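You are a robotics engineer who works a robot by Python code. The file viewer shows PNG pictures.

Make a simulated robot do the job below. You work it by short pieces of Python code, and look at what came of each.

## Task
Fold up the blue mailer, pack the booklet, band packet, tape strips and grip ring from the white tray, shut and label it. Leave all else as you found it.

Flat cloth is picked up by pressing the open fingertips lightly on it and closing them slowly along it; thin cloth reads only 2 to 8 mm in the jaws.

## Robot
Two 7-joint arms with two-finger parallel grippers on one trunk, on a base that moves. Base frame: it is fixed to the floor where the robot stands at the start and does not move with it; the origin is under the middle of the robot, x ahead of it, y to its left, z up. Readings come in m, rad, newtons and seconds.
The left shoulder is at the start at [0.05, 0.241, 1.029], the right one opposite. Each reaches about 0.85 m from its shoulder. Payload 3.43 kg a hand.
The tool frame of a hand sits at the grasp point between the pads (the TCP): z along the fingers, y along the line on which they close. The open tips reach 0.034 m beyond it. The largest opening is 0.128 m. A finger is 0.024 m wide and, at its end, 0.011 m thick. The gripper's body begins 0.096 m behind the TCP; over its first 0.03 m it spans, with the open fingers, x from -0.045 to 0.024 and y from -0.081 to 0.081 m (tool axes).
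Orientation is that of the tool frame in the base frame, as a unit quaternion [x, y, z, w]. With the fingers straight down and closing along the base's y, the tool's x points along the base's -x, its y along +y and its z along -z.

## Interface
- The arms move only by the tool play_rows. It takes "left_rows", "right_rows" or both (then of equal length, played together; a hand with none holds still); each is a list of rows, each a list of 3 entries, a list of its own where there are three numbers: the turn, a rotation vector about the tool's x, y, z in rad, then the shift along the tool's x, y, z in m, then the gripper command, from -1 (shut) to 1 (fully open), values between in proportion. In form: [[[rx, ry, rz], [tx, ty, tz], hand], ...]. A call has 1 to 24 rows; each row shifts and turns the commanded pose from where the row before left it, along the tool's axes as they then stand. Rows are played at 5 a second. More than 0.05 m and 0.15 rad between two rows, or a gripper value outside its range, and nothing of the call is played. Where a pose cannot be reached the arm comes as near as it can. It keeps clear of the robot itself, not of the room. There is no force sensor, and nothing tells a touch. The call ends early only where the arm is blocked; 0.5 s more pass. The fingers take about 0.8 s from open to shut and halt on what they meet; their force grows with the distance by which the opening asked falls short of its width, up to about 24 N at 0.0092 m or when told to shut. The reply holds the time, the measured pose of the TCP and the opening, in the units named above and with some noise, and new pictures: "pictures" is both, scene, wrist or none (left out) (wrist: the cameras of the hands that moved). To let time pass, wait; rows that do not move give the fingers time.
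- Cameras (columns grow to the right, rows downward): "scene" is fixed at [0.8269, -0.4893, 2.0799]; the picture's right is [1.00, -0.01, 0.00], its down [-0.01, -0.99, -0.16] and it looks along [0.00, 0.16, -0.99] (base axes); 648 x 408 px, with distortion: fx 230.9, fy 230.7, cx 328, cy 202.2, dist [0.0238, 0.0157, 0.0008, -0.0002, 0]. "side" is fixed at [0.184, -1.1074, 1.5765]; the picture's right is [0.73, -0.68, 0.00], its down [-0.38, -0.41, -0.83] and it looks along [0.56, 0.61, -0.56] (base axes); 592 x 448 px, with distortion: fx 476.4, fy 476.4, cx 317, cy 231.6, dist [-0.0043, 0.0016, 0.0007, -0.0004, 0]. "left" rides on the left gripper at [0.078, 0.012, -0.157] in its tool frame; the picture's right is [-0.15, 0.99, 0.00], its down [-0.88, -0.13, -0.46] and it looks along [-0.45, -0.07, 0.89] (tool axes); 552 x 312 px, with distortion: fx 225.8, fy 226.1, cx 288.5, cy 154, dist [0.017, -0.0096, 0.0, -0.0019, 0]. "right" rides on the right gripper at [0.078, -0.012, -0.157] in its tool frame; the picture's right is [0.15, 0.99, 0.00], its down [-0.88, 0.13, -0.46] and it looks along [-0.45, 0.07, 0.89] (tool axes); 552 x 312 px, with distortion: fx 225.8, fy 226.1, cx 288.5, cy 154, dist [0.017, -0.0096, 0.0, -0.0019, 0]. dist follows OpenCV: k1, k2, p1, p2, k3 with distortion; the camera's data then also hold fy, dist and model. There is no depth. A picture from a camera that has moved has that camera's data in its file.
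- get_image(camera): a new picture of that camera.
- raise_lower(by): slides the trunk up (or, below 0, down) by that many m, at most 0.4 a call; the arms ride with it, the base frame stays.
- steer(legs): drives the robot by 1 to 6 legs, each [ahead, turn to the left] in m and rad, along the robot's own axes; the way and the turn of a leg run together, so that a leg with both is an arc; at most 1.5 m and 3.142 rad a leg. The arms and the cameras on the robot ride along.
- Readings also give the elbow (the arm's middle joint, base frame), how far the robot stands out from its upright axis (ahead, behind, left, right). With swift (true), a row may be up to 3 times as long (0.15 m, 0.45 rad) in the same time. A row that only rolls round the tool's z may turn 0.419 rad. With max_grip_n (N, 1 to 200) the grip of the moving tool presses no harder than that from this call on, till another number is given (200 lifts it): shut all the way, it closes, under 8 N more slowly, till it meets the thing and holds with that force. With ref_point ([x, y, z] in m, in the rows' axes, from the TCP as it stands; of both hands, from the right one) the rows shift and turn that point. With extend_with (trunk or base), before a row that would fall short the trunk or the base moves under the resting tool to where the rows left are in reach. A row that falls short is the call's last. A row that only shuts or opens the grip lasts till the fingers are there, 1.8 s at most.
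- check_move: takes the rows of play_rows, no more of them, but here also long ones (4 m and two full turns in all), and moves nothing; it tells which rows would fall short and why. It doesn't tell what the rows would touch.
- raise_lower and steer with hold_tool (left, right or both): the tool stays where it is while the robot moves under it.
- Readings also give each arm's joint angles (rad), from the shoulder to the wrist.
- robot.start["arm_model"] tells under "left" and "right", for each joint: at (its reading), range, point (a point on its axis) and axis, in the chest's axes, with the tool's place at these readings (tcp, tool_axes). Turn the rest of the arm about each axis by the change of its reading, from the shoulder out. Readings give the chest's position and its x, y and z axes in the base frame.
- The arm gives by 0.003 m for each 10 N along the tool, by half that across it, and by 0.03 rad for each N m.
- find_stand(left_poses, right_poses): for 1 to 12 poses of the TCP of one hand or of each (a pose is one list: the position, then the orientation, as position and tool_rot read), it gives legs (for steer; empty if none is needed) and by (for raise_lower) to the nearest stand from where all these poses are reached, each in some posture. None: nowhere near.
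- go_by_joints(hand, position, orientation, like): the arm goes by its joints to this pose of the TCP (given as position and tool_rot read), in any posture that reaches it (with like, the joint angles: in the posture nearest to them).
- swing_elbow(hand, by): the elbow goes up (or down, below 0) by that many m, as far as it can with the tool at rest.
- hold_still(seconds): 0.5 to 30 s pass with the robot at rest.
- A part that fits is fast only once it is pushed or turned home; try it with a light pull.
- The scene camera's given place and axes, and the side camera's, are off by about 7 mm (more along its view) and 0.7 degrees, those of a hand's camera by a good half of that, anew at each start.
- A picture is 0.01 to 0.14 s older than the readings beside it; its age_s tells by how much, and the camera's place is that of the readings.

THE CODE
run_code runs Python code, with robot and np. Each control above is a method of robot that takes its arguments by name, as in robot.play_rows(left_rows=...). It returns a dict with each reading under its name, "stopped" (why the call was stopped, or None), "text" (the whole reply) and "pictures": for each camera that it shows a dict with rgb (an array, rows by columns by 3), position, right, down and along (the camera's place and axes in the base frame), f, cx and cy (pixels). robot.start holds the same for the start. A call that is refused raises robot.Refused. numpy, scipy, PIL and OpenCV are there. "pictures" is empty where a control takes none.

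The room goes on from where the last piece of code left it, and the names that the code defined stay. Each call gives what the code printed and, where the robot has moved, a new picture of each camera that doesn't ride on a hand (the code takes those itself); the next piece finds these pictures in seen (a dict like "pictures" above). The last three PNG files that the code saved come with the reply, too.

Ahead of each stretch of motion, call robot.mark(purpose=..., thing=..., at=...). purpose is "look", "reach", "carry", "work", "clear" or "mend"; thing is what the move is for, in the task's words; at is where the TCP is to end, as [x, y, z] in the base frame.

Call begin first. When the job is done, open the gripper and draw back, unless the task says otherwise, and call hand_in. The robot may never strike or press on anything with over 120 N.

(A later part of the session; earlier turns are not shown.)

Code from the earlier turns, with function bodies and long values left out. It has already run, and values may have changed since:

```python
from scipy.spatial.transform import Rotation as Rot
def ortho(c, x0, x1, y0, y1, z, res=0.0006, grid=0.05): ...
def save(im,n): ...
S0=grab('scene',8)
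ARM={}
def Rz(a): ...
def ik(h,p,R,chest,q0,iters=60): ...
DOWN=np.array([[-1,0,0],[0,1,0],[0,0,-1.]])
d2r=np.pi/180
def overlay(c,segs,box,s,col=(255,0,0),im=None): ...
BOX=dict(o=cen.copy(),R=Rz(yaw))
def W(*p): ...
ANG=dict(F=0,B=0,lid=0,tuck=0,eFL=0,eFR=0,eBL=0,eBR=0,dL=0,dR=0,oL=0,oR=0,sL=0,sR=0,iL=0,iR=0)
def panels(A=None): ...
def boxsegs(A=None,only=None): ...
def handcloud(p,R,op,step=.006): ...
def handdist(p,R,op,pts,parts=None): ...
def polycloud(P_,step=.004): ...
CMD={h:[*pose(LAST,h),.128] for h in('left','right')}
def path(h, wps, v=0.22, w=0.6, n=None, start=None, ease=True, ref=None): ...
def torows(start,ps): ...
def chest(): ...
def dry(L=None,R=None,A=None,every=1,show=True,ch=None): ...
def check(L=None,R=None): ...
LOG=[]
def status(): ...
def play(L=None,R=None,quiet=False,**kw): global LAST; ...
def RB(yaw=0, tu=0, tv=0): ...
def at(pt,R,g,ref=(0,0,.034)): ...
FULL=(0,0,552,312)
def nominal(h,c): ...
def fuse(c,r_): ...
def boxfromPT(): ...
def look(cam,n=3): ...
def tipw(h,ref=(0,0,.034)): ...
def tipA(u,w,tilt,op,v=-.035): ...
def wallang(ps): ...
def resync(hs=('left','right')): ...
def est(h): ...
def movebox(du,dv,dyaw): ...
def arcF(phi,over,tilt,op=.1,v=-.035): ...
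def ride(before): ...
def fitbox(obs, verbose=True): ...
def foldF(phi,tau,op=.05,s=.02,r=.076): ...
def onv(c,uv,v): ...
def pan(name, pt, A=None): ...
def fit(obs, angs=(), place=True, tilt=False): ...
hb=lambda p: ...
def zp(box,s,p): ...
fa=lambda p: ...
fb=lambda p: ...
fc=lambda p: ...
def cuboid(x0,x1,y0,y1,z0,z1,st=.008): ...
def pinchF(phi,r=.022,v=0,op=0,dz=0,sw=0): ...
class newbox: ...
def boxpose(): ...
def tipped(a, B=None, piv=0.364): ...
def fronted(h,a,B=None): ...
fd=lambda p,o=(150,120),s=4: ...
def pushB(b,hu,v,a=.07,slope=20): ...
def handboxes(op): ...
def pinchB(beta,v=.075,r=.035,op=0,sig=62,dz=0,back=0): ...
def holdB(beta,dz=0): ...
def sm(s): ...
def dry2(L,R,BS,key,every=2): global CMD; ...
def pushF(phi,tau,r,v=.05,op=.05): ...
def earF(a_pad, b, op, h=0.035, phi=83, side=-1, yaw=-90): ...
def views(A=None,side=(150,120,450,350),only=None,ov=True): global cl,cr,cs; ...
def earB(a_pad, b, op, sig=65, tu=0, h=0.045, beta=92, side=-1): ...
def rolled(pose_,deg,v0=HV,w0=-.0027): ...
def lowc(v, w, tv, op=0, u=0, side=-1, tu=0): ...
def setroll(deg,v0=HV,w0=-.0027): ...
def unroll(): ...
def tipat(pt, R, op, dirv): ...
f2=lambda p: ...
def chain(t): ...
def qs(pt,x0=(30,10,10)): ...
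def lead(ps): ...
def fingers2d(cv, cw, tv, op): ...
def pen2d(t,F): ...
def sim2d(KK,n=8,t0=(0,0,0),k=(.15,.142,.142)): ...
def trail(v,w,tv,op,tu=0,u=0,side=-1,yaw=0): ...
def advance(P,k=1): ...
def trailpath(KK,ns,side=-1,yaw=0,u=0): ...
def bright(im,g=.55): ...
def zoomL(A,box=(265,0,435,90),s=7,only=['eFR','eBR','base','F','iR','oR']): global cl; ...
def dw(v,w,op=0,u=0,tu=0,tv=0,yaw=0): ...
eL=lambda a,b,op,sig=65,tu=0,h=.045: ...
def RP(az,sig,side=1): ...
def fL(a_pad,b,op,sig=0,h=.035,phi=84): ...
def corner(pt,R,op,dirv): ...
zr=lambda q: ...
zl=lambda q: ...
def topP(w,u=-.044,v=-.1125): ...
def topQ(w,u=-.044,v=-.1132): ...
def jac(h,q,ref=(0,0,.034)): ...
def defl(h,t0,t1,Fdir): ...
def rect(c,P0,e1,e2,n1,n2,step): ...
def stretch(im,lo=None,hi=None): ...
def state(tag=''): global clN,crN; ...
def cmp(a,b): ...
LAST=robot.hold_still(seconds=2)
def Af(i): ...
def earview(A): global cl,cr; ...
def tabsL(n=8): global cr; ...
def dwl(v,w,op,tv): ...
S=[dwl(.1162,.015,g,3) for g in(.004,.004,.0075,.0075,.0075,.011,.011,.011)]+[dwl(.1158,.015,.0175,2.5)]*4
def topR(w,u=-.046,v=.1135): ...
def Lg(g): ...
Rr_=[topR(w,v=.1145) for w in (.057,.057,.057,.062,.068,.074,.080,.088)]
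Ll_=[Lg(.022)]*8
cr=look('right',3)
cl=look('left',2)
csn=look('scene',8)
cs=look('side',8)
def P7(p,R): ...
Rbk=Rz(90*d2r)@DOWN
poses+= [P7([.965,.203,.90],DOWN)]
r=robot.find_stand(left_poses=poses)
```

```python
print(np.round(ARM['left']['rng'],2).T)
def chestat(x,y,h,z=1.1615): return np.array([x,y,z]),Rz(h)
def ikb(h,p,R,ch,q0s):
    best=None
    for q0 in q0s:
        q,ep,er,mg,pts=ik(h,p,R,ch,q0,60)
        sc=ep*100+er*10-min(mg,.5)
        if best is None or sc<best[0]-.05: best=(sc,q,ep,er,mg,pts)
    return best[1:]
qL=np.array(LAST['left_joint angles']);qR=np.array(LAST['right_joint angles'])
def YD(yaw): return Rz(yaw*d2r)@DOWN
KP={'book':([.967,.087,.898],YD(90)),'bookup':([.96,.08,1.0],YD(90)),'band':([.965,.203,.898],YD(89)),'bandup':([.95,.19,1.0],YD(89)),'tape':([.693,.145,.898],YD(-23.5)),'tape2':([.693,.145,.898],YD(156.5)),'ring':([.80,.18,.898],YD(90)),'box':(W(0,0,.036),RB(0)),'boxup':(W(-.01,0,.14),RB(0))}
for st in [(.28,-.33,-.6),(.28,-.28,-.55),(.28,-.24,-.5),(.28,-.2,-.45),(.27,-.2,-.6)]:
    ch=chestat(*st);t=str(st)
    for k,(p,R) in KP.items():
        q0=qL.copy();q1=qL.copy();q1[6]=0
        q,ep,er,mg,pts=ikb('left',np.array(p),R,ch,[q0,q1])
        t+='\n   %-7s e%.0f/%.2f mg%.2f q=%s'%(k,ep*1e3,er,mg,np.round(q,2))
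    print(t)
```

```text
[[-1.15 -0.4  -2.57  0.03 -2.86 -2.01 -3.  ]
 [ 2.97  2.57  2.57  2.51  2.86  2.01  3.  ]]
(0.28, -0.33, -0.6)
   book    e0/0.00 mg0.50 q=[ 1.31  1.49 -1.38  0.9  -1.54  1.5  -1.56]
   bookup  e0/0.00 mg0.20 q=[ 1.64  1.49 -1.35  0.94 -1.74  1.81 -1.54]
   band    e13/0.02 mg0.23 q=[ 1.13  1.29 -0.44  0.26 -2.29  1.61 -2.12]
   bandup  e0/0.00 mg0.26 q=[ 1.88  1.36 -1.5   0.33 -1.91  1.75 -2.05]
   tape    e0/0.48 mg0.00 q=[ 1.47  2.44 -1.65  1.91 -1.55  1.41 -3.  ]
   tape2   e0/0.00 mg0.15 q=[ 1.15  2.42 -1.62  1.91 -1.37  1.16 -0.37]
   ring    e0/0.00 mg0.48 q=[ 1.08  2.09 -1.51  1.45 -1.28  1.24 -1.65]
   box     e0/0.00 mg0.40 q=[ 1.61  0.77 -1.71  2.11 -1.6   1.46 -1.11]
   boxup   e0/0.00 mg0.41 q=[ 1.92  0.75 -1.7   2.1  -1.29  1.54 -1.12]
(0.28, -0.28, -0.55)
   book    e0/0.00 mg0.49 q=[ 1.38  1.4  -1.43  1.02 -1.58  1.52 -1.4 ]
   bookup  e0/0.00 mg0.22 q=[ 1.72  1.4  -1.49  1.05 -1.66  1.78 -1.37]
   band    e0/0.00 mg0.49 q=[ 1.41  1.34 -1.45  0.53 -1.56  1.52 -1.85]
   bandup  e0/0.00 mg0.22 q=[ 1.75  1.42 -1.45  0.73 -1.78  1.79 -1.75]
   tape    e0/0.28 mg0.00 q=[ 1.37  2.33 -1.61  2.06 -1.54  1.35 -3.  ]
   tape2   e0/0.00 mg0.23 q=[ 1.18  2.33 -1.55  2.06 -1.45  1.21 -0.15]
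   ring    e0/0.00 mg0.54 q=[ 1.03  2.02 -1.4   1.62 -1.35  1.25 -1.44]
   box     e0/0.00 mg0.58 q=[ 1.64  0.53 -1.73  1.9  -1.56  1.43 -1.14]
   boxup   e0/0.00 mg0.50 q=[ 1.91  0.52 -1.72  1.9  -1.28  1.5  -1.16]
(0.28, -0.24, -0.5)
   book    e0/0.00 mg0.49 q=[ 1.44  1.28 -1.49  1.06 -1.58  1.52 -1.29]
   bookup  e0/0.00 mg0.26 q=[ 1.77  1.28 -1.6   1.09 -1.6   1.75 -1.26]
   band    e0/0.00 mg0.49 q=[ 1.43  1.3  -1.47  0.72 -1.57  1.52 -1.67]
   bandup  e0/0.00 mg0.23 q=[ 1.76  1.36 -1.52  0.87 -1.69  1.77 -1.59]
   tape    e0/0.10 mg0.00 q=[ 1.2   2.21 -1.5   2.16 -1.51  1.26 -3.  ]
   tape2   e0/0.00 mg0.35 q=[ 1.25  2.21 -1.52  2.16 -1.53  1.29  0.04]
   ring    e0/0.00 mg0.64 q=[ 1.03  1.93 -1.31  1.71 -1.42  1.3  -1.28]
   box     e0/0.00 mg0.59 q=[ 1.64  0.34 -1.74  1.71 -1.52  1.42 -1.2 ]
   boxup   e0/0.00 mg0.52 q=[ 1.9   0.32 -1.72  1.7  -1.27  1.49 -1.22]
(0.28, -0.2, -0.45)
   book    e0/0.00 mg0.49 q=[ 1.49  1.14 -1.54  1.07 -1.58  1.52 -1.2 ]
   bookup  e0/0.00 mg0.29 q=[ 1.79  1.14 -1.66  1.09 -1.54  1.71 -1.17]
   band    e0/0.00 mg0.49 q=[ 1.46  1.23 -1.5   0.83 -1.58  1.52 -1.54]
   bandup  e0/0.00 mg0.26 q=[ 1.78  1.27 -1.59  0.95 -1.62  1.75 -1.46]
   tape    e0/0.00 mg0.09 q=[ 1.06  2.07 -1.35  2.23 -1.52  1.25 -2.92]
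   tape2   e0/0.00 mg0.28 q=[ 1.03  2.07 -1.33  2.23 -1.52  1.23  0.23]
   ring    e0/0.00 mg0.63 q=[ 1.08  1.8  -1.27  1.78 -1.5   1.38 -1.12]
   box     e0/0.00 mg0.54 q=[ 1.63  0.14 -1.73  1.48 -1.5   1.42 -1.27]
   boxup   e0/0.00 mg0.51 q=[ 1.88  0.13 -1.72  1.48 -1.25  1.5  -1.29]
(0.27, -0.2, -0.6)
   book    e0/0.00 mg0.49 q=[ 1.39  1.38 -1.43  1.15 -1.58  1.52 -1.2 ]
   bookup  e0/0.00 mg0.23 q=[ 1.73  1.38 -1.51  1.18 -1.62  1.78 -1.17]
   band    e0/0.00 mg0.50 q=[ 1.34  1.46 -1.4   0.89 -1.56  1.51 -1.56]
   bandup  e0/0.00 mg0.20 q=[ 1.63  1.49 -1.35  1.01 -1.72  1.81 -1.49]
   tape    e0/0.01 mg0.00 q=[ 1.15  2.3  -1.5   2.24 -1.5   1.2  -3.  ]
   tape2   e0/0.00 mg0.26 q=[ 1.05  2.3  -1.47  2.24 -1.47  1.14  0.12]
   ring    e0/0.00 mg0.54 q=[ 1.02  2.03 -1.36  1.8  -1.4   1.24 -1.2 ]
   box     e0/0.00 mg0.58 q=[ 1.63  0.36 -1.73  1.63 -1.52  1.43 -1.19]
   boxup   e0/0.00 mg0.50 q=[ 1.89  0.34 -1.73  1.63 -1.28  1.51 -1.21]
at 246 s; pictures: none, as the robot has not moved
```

```python
ST=(.275,-.19,-.42)
x0,y0,h0=LAST['robot x, y, heading']
def frombody(p,R,st=None):
    x,y,h=st or LAST['robot x, y, heading'];return np.array([x,y,0])+Rz(h)@np.array(p,float),Rz(h)@R
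pL,RL_=frombody((.36,.36,1.085),YD(90+24))
Lp=path('left',[dwl(.1152,.095,.024,1),at((-.02,.19,.15),RB(8),.05),[pL,RL_,.128]],v=.24,w=.9)
pr,Rr0,_=CMD['right']
pR=np.array([.50,-.50,1.25])
Rp=path('right',[[pr-Rr0[:,2]*.04+[0,0,.015],Rr0,0],[pR,Rr0,0]],n=len(Lp))
dry(L=Lp,R=Rp,A=ANG,every=1)
print(check(L=Lp,R=Rp))
for h,ps,q0 in(('left',Lp,qL),('right',Rp,qR)):
    q=q0.copy()
    for p,R,g in ps: q,ep,er,mg,pts=ik(h,p,R,chest(),q,30)
    print(h,np.round(q,2),np.round(pts,3))
```

```text
0 | l ik 0/0.00 mg0.43(j6) z64 card220 iL:7 sL:7 oL:9 | r ik 0/0.00 mg0.42(j4) z102 card265  | hh 20
 1 | l ik 0/0.00 mg0.44(j6) z95 card228 iL:17 sL:17 oL:19 | r ik 0/0.00 mg0.38(j4) z115 card281  | hh 25
 2 | l ik 0/0.00 mg0.43(j6) z122 card220  | r ik 0/0.00 mg0.35(j4) z130 card298  | hh 35
 3 | l ik 0/0.00 mg0.40(j6) z145 card198  | r ik 0/0.00 mg0.31(j4) z146 card316  | hh 68
 4 | l ik 0/0.00 mg0.38(j6) z156 card182  | r ik 0/0.00 mg0.28(j4) z163 card335  | hh 96
 5 | l ik 0/0.00 mg0.37(j6) z162 card172  | r ik 0/0.00 mg0.24(j4) z181 card356  | hh 128
 6 | l ik 0/0.00 mg0.34(j6) z169 card167  | r ik 0/0.00 mg0.22(j4) z201 card378  | hh 160
 7 | l ik 0/0.00 mg0.31(j6) z174 card168  | r ik 0/0.00 mg0.20(j4) z220 card400  | hh 189
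 8 | l ik 0/0.00 mg0.28(j6) z179 card173  | r ik 0/0.00 mg0.19(j4) z240 card417  | hh 205
 9 | l ik 0/0.00 mg0.25(j6) z183 card173  | r ik 0/0.00 mg0.18(j4) z260 card433  | hh 225
10 | l ik 0/0.00 mg0.22(j6) z186 card170  | r ik 0/0.00 mg0.18(j4) z279 card448  | hh 248
11 | l ik 0/0.00 mg0.19(j6) z188 card171  | r ik 0/0.00 mg0.19(j4) z297 card463  | hh 271
12 | l ik 0/0.00 mg0.16(j6) z190 card172  | r ik 0/0.00 mg0.21(j4) z314 card478  | hh 288
13 | l ik 0/0.00 mg0.14(j6) z190 card174  | r ik 0/0.00 mg0.22(j4) z330 card491  | hh 302
14 | l ik 0/0.00 mg0.12(j6) z191 card175  | r ik 0/0.00 mg0.25(j4) z345 card504  | hh 315
15 | l ik 0/0.00 mg0.10(j6) z191 card176  | r ik 0/0.00 mg0.27(j4) z359 card517  | hh 328
every row is in reach
left [ 2.15  1.29 -1.69  1.97 -1.24  1.9  -0.42] [[ 0.212 -0.227  1.161]
 [ 0.21  -0.163  1.161]
 [ 0.23  -0.073  1.176]
 [ 0.292  0.131  1.217]
 [ 0.372  0.088  1.254]
 [ 0.519 -0.037  1.321]
 [ 0.519 -0.037  1.266]]
right [ 1.84  1.15 -0.93  2.24 -1.02  1.17  0.43] [[ 0.221 -0.581  1.162]
 [ 0.222 -0.645  1.162]
 [ 0.261 -0.729  1.171]
 [ 0.361 -0.919  1.21 ]
 [ 0.39  -0.849  1.273]
 [ 0.424 -0.68   1.382]
 [ 0.441 -0.638  1.351]]
at 246 s; pictures: scene, side
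```

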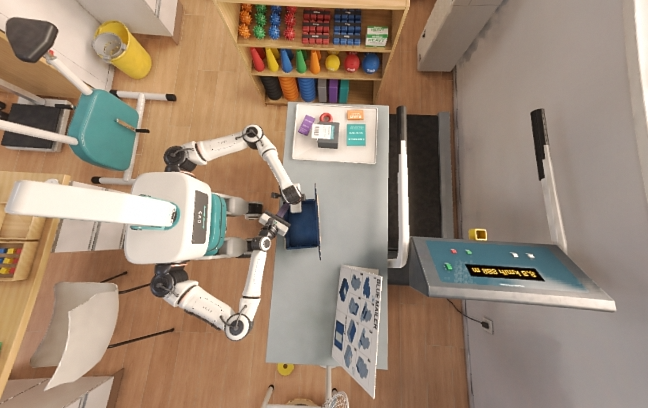

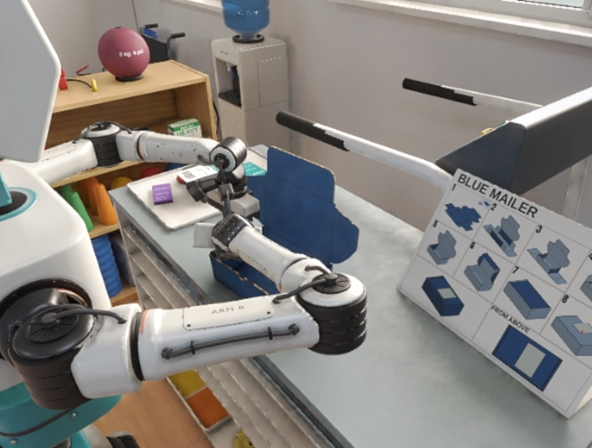

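```python
def rl(by):
    global LAST
    LAST=robot.raise_lower(by=by)
    for h in CMD: CMD[h]=[CMD[h][0]+[0,0,by],CMD[h][1],CMD[h][2]]
    print(LAST['stopped'],LAST['chest position']);status()
robot.mark(purpose='clear',thing='folded blue mailer',at=list(map(float,pL)))
rl(.06)
Lp=path('left',[at((-.01,.14,.115),RB(2),.03),at((-.04,.22,.16),RB(15),.06),[pL,RL_,.128]],v=.24,w=.9)
pr,Rr0,_=CMD['right']
pR=np.array([.50,-.50,1.27])
Rp=path('right',[[pr-Rr0[:,2]*.04+[0,0,.02],Rr0,0],[pR,Rr0,0]],n=len(Lp))
dry(L=Lp,R=Rp,A=ANG,every=2)
print(check(L=Lp,R=Rp))
```

```text
None [0.1673, -0.4043, 1.2197]
  left uvw [ -0.4278 115.0112 120.4   ] err(box,mm) [-0.4  1.   1.4] rot [-0.001 -0.002 -0.003] open 0.0221
  right uvw [-53.3491  91.8354 176.1   ] err(box,mm) [ 0.3 -2.2 -0.6] rot [0.001 0.003 0.007] open 0.0
 0 | l ik 0/0.00 mg0.45(j6) z113 card216  | r ik 0/0.00 mg0.42(j4) z163 card293  | hh 12
 2 | l ik 0/0.00 mg0.43(j6) z154 card184  | r ik 0/0.00 mg0.34(j4) z194 card329  | hh 63
 4 | l ik 0/0.00 mg0.41(j6) z170 card168  | r ik 0/0.00 mg0.27(j4) z230 card372  | hh 116
 6 | l ik 0/0.00 mg0.36(j6) z179 card177  | r ik 0/0.00 mg0.20(j4) z268 card420  | hh 181
 8 | l ik 0/0.00 mg0.29(j6) z186 card171  | r ik 0/0.00 mg0.17(j4) z306 card456  | hh 230
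10 | l ik 0/0.00 mg0.25(j6) z190 card173  | r ik 0/0.00 mg0.15(j4) z339 card487  | hh 283
12 | l ik 0/0.00 mg0.22(j6) z191 card175  | r ik 0/0.00 mg0.16(j4) z367 card514  | hh 314
13 | l ik 0/0.00 mg0.21(j6) z191 card176  | r ik 0/0.00 mg0.17(j4) z379 card528  | hh 328
every row is in reach
at 247 s; pictures: scene, side
```

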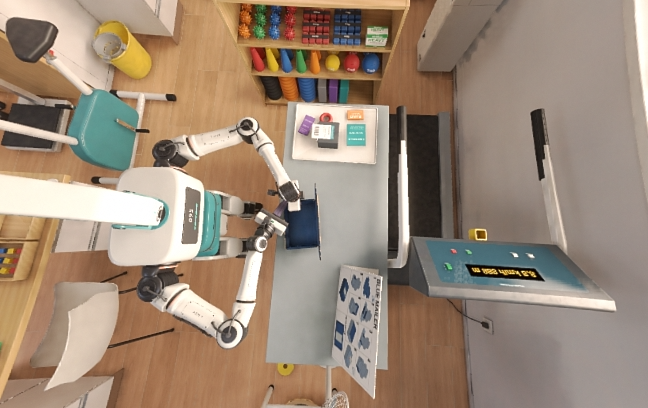

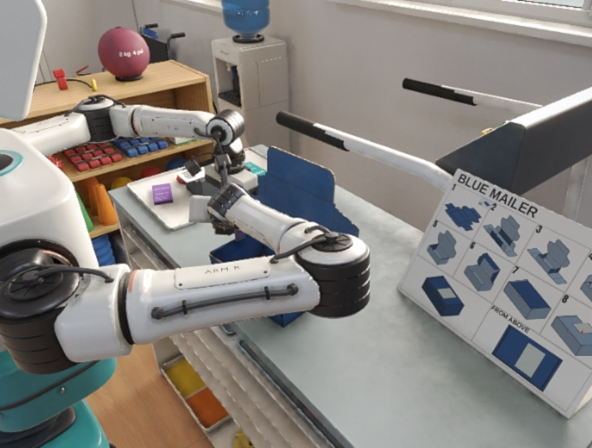

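```python
cl0=look('left',3);cr0=look('right',3)
play(L=Lp,R=Rp,max_grip_n=200)
print(LAST['left_elbow'],LAST['right_elbow'],LAST['stands out'])
cr1=look('right',3);cs=look('side',4)
S=boxsegs(ANG)
save(np.vstack([overlay(cl0,S,FULL,2),overlay(cr1,S,FULL,2)]),'b.png')
save(overlay(cs,S,(170,120,420,350),4),'a.png')
```

```text
Traceback (most recent call last):
  File "code153", line 2, in <module>
    play(L=Lp,R=Rp,max_grip_n=200)
    ~~~~^^^^^^^^^^^^^^^^^^^^^^^^^^
  File "code13", line 103, in play
    for row in torows(CMD[h],ps): assert np.linalg.norm(row[0])<=.15 and np.linalg.norm(row[1])<=.05,(h,row)
                                         ^^^^^^^^^^^^^^^^^^^^^^^^^^^^^^^^^^^^^^^^^^^^^^^^^^^^^^^^^^^
AssertionError: ('left', [[0.0, 0.0, -0.16779503952273256], [0.0029243798637322953, 0.027173478316951792, -0.005529574057424602], 0.0742011683188053])
at 247 s; pictures: none, as the robot has not moved
```

```python
def okrows(h,ps,start=None): return all(np.linalg.norm(r[0])<=.147 and np.linalg.norm(r[1])<=.049 for r in torows(start or CMD[h],ps))
def path2(h,wps,v=.22,w=.65,start=None,**kw):
    ps=path(h,wps,v=v,w=w,start=start,**kw)
    kw.pop('n',None)
    while not okrows(h,ps,start): ps=path(h,wps,v=v,w=w,n=len(ps)+1,start=start,**kw)
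    return ps
Lp=path2('left',[at((-.01,.14,.115),RB(2),.03),at((-.04,.22,.16),RB(15),.06),[pL,RL_,.128]])
Rp=path2('right',[[pr-Rr0[:,2]*.04+[0,0,.02],Rr0,0],[pR,Rr0,0]],n=len(Lp))
print(len(Lp),len(Rp))
play(L=Lp,R=Rp,max_grip_n=200)
print(LAST['left_elbow'],LAST['right_elbow'],LAST['stands out'])
cr1=look('right',3);cs=look('side',4)
S=boxsegs(ANG)
save(np.vstack([overlay(cl0,S,FULL,2),overlay(cr1,S,FULL,2)]),'b.png')
save(overlay(cs,S,(170,120,420,350),4),'a.png')
```

```text
19 19
t 251.5
  left uvw [-124.4159  386.7515  224.    ] err(box,mm) [ 0.5 -0.7  1.3] rot [-0.001 -0.002 -0.001] open 0.1276
  right uvw [-183.3592  -73.5629  408.    ] err(box,mm) [ 0.6 -1.   0.3] rot [0.    0.002 0.003] open 0.0
[0.2886, 0.1412, 1.2319] [0.3152, -0.9352, 1.2838] [0.44, 0.28, 0.604, 0.596]
at 251 s; pictures: scene, side, b.png, a.png
```

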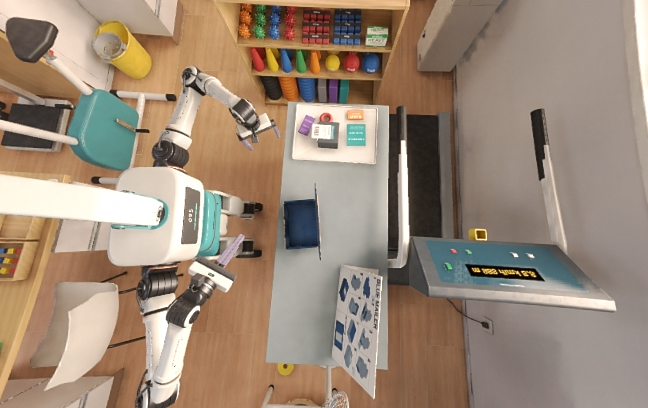

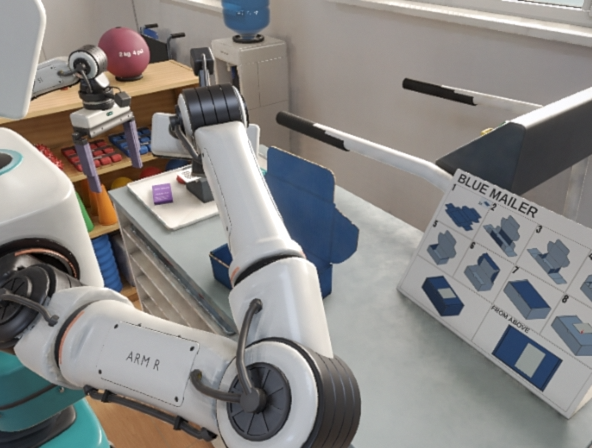

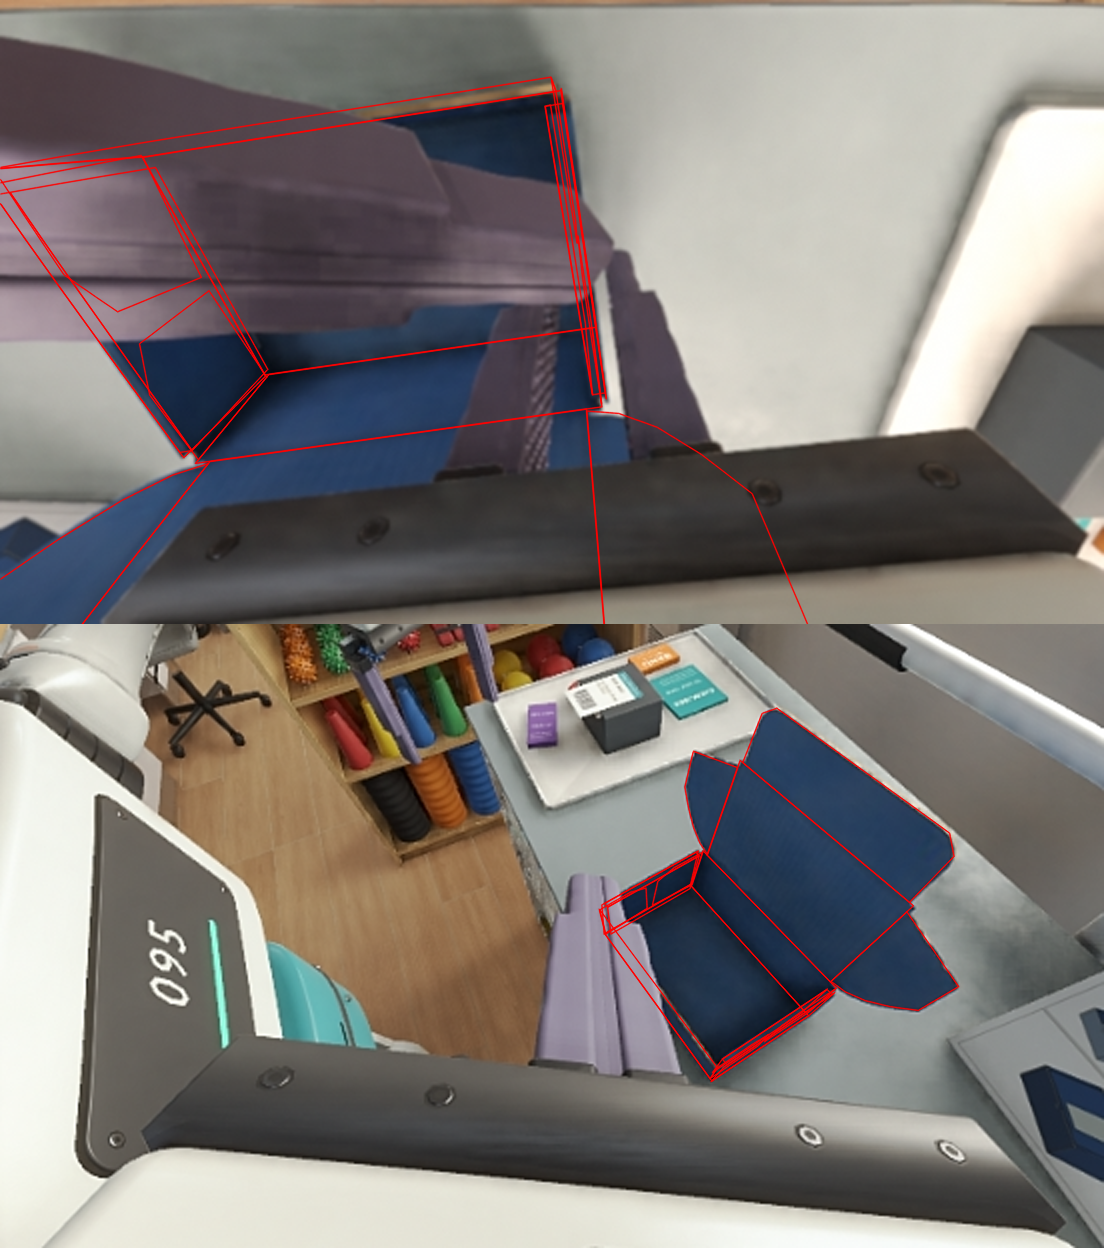

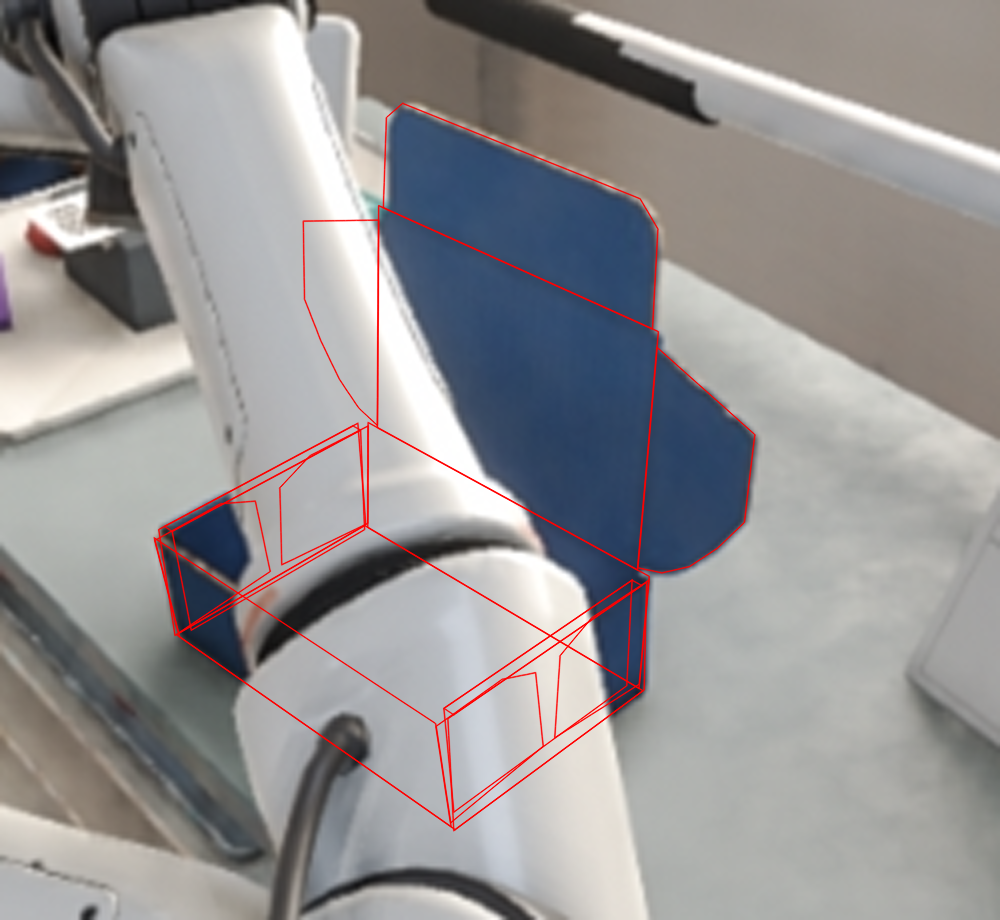

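```python
def drive(legs):
    global LAST
    b=list(LAST['robot x, y, heading']);LAST=robot.steer(legs=legs);ride(b)
    print(LAST['stopped'],LAST['time'],LAST['robot x, y, heading'],LAST['chest position']);status()
x0,y0,h0=LAST['robot x, y, heading'];HOME=(x0,y0,h0)
a=np.arctan2(ST[1]-y0,ST[0]-x0);d=np.hypot(ST[1]-y0,ST[0]-x0)
legs=[[0,float(a-h0)],[float(d),0],[0,float(ST[2]-a)]];print(legs)
robot.mark(purpose='reach',thing='booklet',at=[.967,.087,.898])
drive(legs)
cl=look('left',4);print(LAST['left_position'])
save(overlay(cl,[],FULL,2.5),'a.png')
save(ortho(cl,.58,1.12,-.1,.3,.872,res=.0005),'b.png')
```

```text
[[0, 1.0833346951027143], [0.24046675445890645, 0], [0, -1.5273346951027142]]
None 265.9 [0.2774, -0.1892, -0.399] [0.2745, -0.1893, 1.2211]
  left uvw [105.356  402.7866 223.6   ] err(box,mm) [-2.5 -3.7  0.9] rot [ 0.003  0.003 -0.006] open 0.1276
  right uvw [-137.4505    7.1431  407.3   ] err(box,mm) [-2.6 -4.1 -0.4] rot [0.002 0.    0.   ] open 0.0
[0.7468, -0.0012, 1.0859]
at 266 s; pictures: scene, side, a.png, b.png
```

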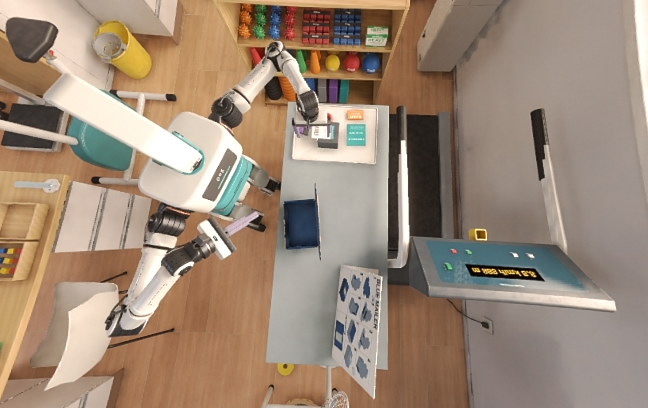

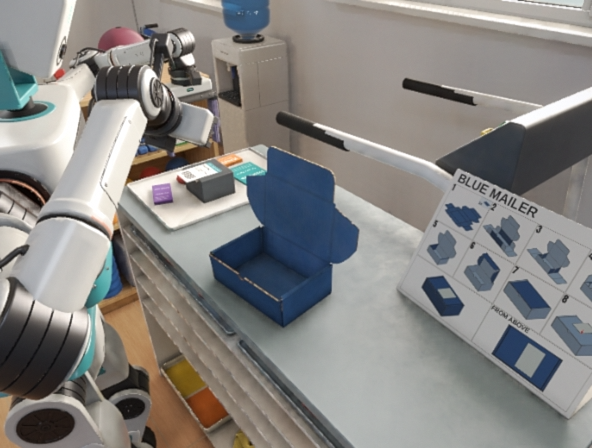

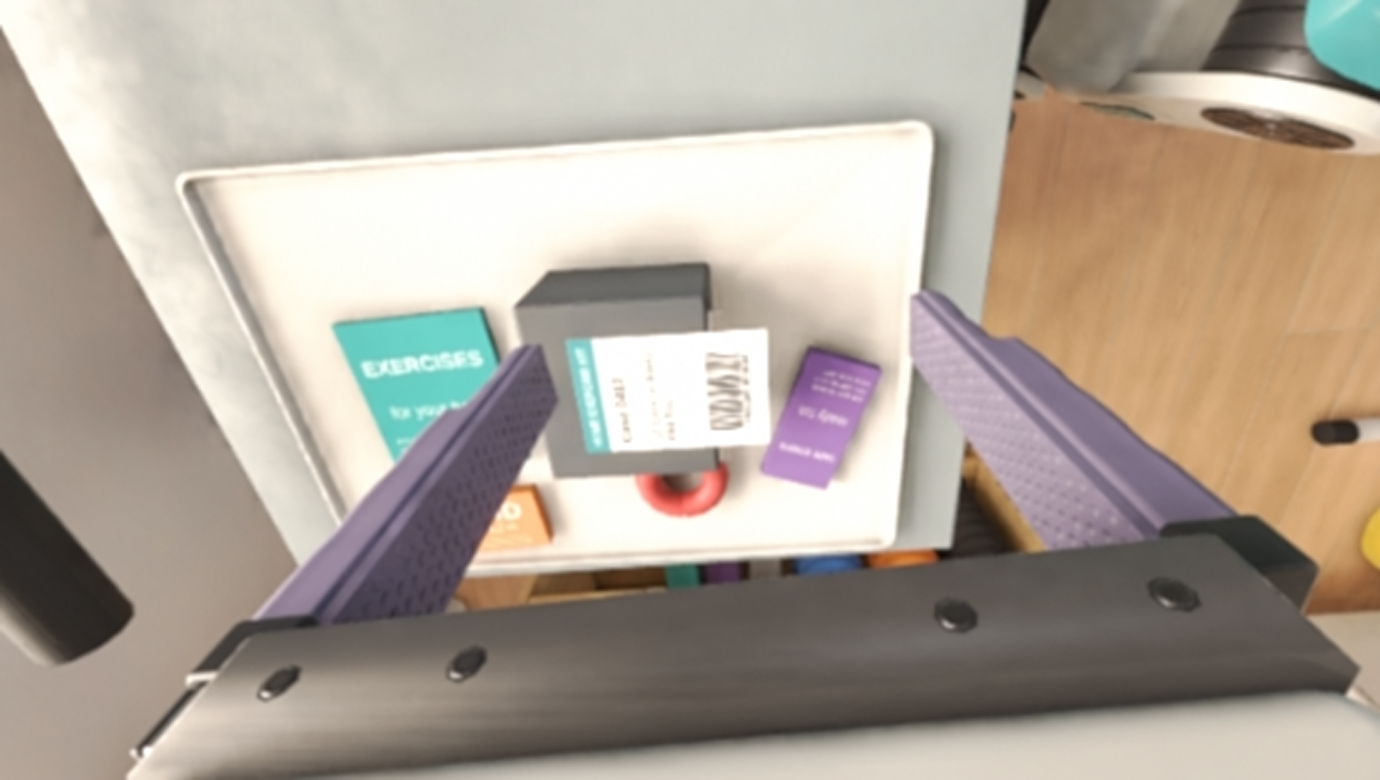

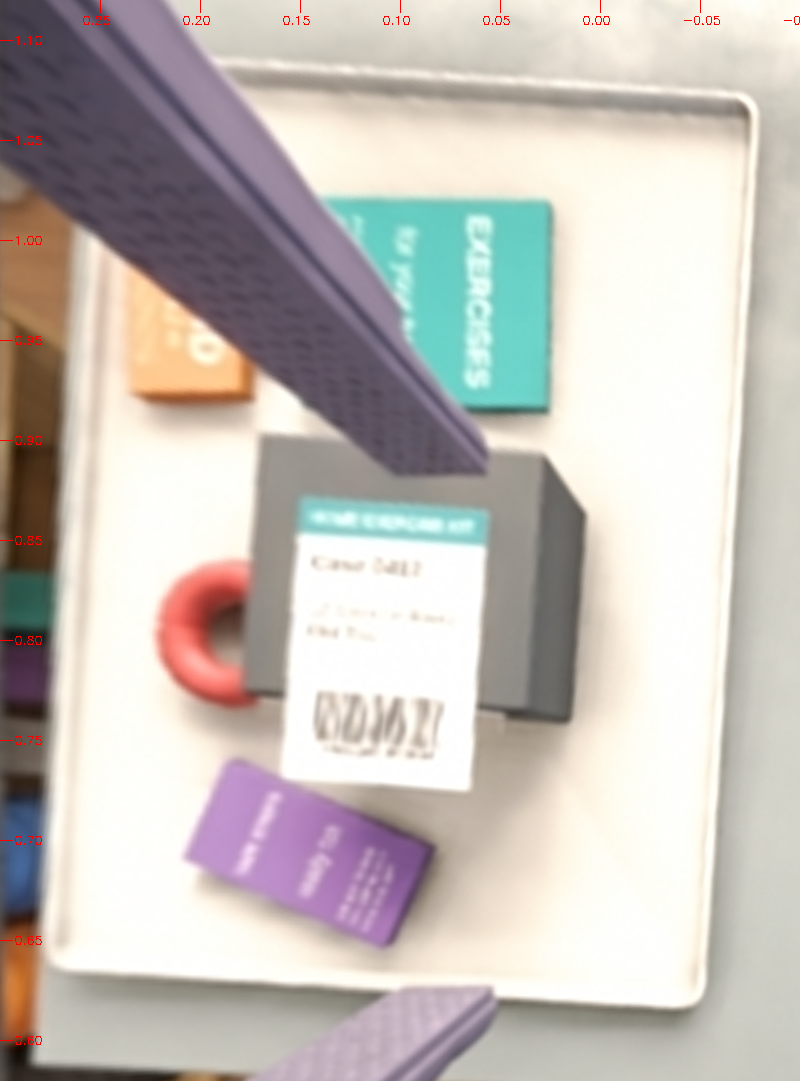

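```python
sh=BOX['R']@np.array([-.0031,-.0031,0])
for h in CMD: CMD[h][0]=CMD[h][0]+sh
clT0=cl;csT=look('side',6)
def boxcloud(P0,e1,e2,e3,step=.006):
    n=[max(2,int(np.linalg.norm(e)/step)+1) for e in(e1,e2,e3)]
    G=np.stack(np.meshgrid(*[np.linspace(0,1,k) for k in n],indexing='ij'),-1);m=np.ones(G.shape[:3],bool);m[1:-1,1:-1,1:-1]=False
    return np.array(P0)+G[m]@np.array([e1,e2,e3])
DISP=np.vstack([boxcloud((.758,.0125,.865),(.107,-.006,0),(.007,.116,0),(0,0,.074)),boxcloud((.7253,.038,.936),(.116,-.007,0),(.006,.077,0),(0,0,.002))])
def drytray(h,ps,extra=None):
    q=np.array(LAST[h+'_joint angles'])
    for i,(p,R,g) in enumerate(ps):
        q,ep,er,mg,pts=ik(h,p,R,chest(),q,30)
        PC=np.vstack([polycloud(v) for k,v in panels(ANG).items()]) if i==0 else PC
        print('%2d'%i,np.round(p,3),'g%.3f'%g,'ik %.0f/%.2f mg%.2f(j%d)'%(ep*1e3,er,mg,1+np.argmin(np.minimum(q-ARM[h]['rng'][:,0],ARM[h]['rng'][:,1]-q))),'disp %.0f box %.0f'%(handdist(p,R,g,DISP)*1e3,handdist(p,R,g,PC)*1e3),'hh %.0f'%(handdist(p,R,g,handcloud(*CMD['right' if h=='left' else 'left']))*1e3), (extra(p,R,g) if extra else ''))
Lp=path2('left',[[np.array([.93,.072,1.03]),YD(90),.128],[np.array([.967,.087,.975]),YD(90),.128]],v=.2)
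drytray('left',Lp)
play(L=Lp)
cl=look('left',4)
save(overlay(cl,[],FULL,2.5),'a.png')
save(ortho(cl,.86,1.10,-.04,.28,.871,res=.0003,grid=.02),'b.png')
```

```text
0 [0.778 0.012 1.084] g0.128 ik 0/0.00 mg0.18(j6) disp 111 box 228 hh 355 
 1 [0.811 0.025 1.079] g0.128 ik 0/0.00 mg0.21(j6) disp 106 box 235 hh 384 
 2 [0.846 0.039 1.07 ] g0.128 ik 0/0.00 mg0.25(j6) disp 97 box 246 hh 416 
 3 [0.88  0.052 1.058] g0.128 ik 0/0.00 mg0.29(j6) disp 85 box 259 hh 448 
 4 [0.91  0.064 1.042] g0.128 ik 0/0.00 mg0.34(j6) disp 69 box 272 hh 478 
 5 [0.935 0.074 1.026] g0.128 ik 0/0.00 mg0.38(j6) disp 53 box 285 hh 503 
 6 [0.953 0.081 1.002] g0.128 ik 0/0.00 mg0.43(j6) disp 30 box 291 hh 524 
 7 [0.967 0.087 0.975] g0.128 ik 0/0.00 mg0.48(j6) disp 22 box 297 hh 543 
t 268.2
  left uvw [333.8647 470.9301 115.3   ] err(box,mm) [ 1.5 -0.5  2.6] rot [ 0.004  0.001 -0.003] open 0.1276
  right uvw [-137.6846    6.762   407.3   ] err(box,mm) [ 0.3 -1.3 -0.4] rot [0.002 0.    0.   ] open 0.0
at 268 s; pictures: scene, side, a.png, b.png
```

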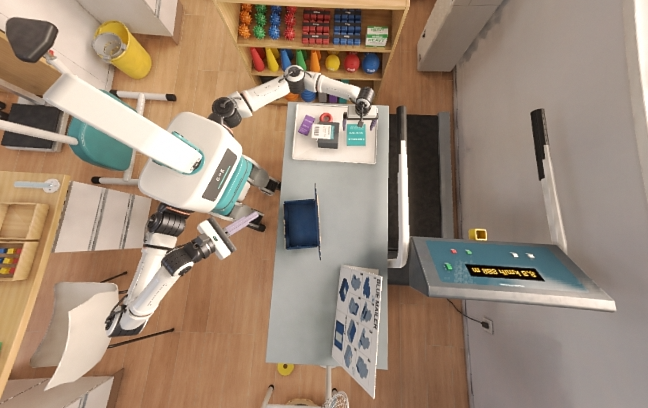

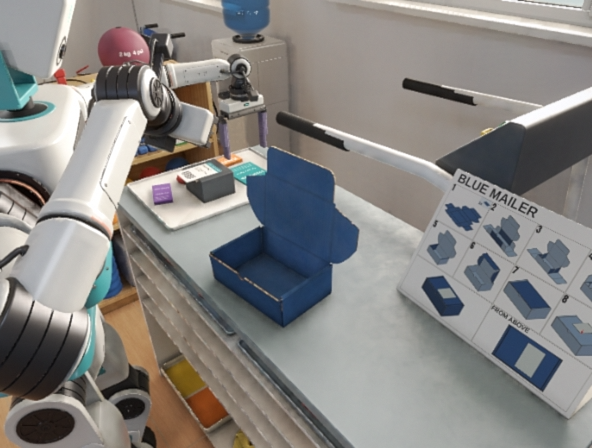

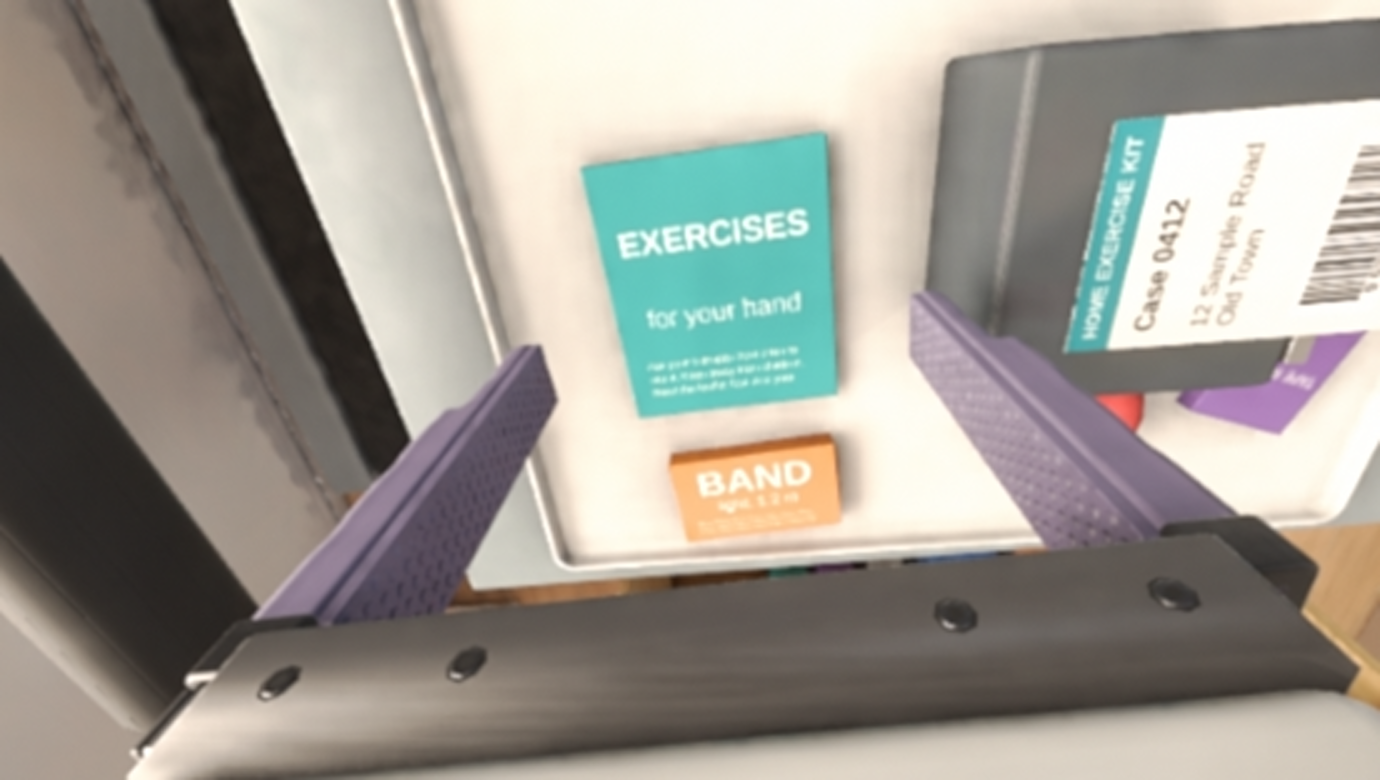

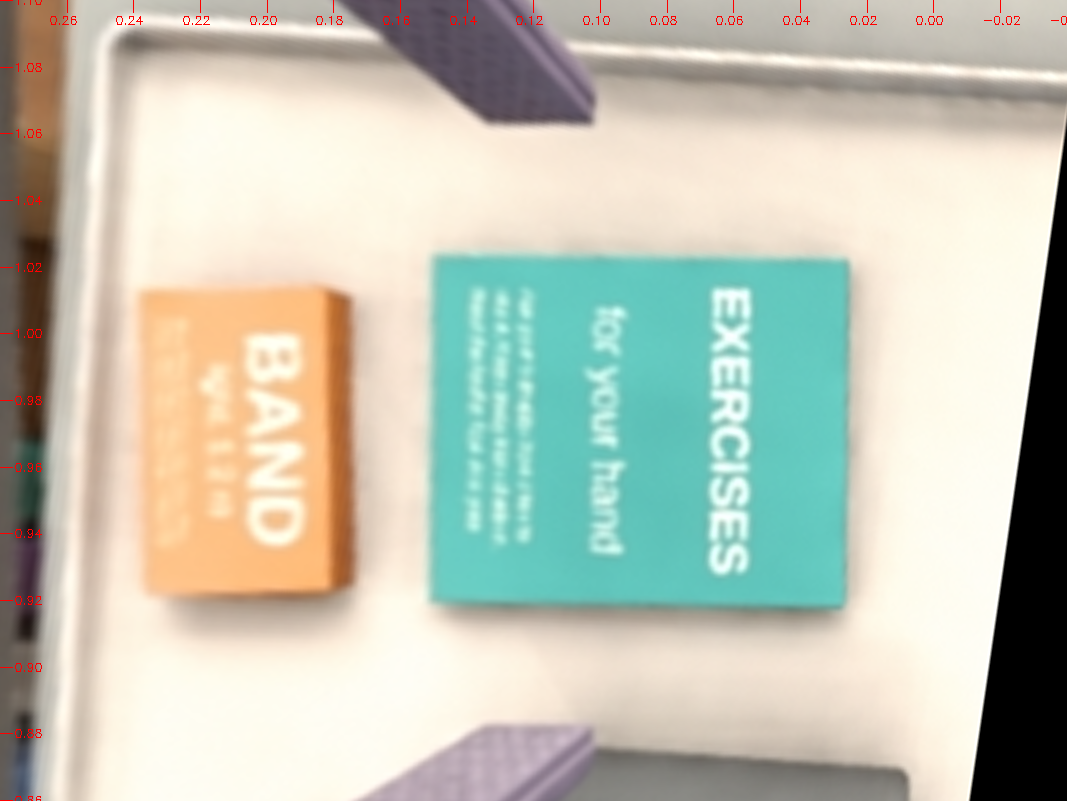

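```python
clT1=cl
save(overlay(clT0,[],(120,105,240,235),8),'a.png')
save(overlay(clT1,[],(222,42,352,228),6),'b.png')
save(overlay(csT,[],(140,135,280,235),9),'c.png')
```

```text
at 268 s; pictures: a.png, b.png, c.png
```

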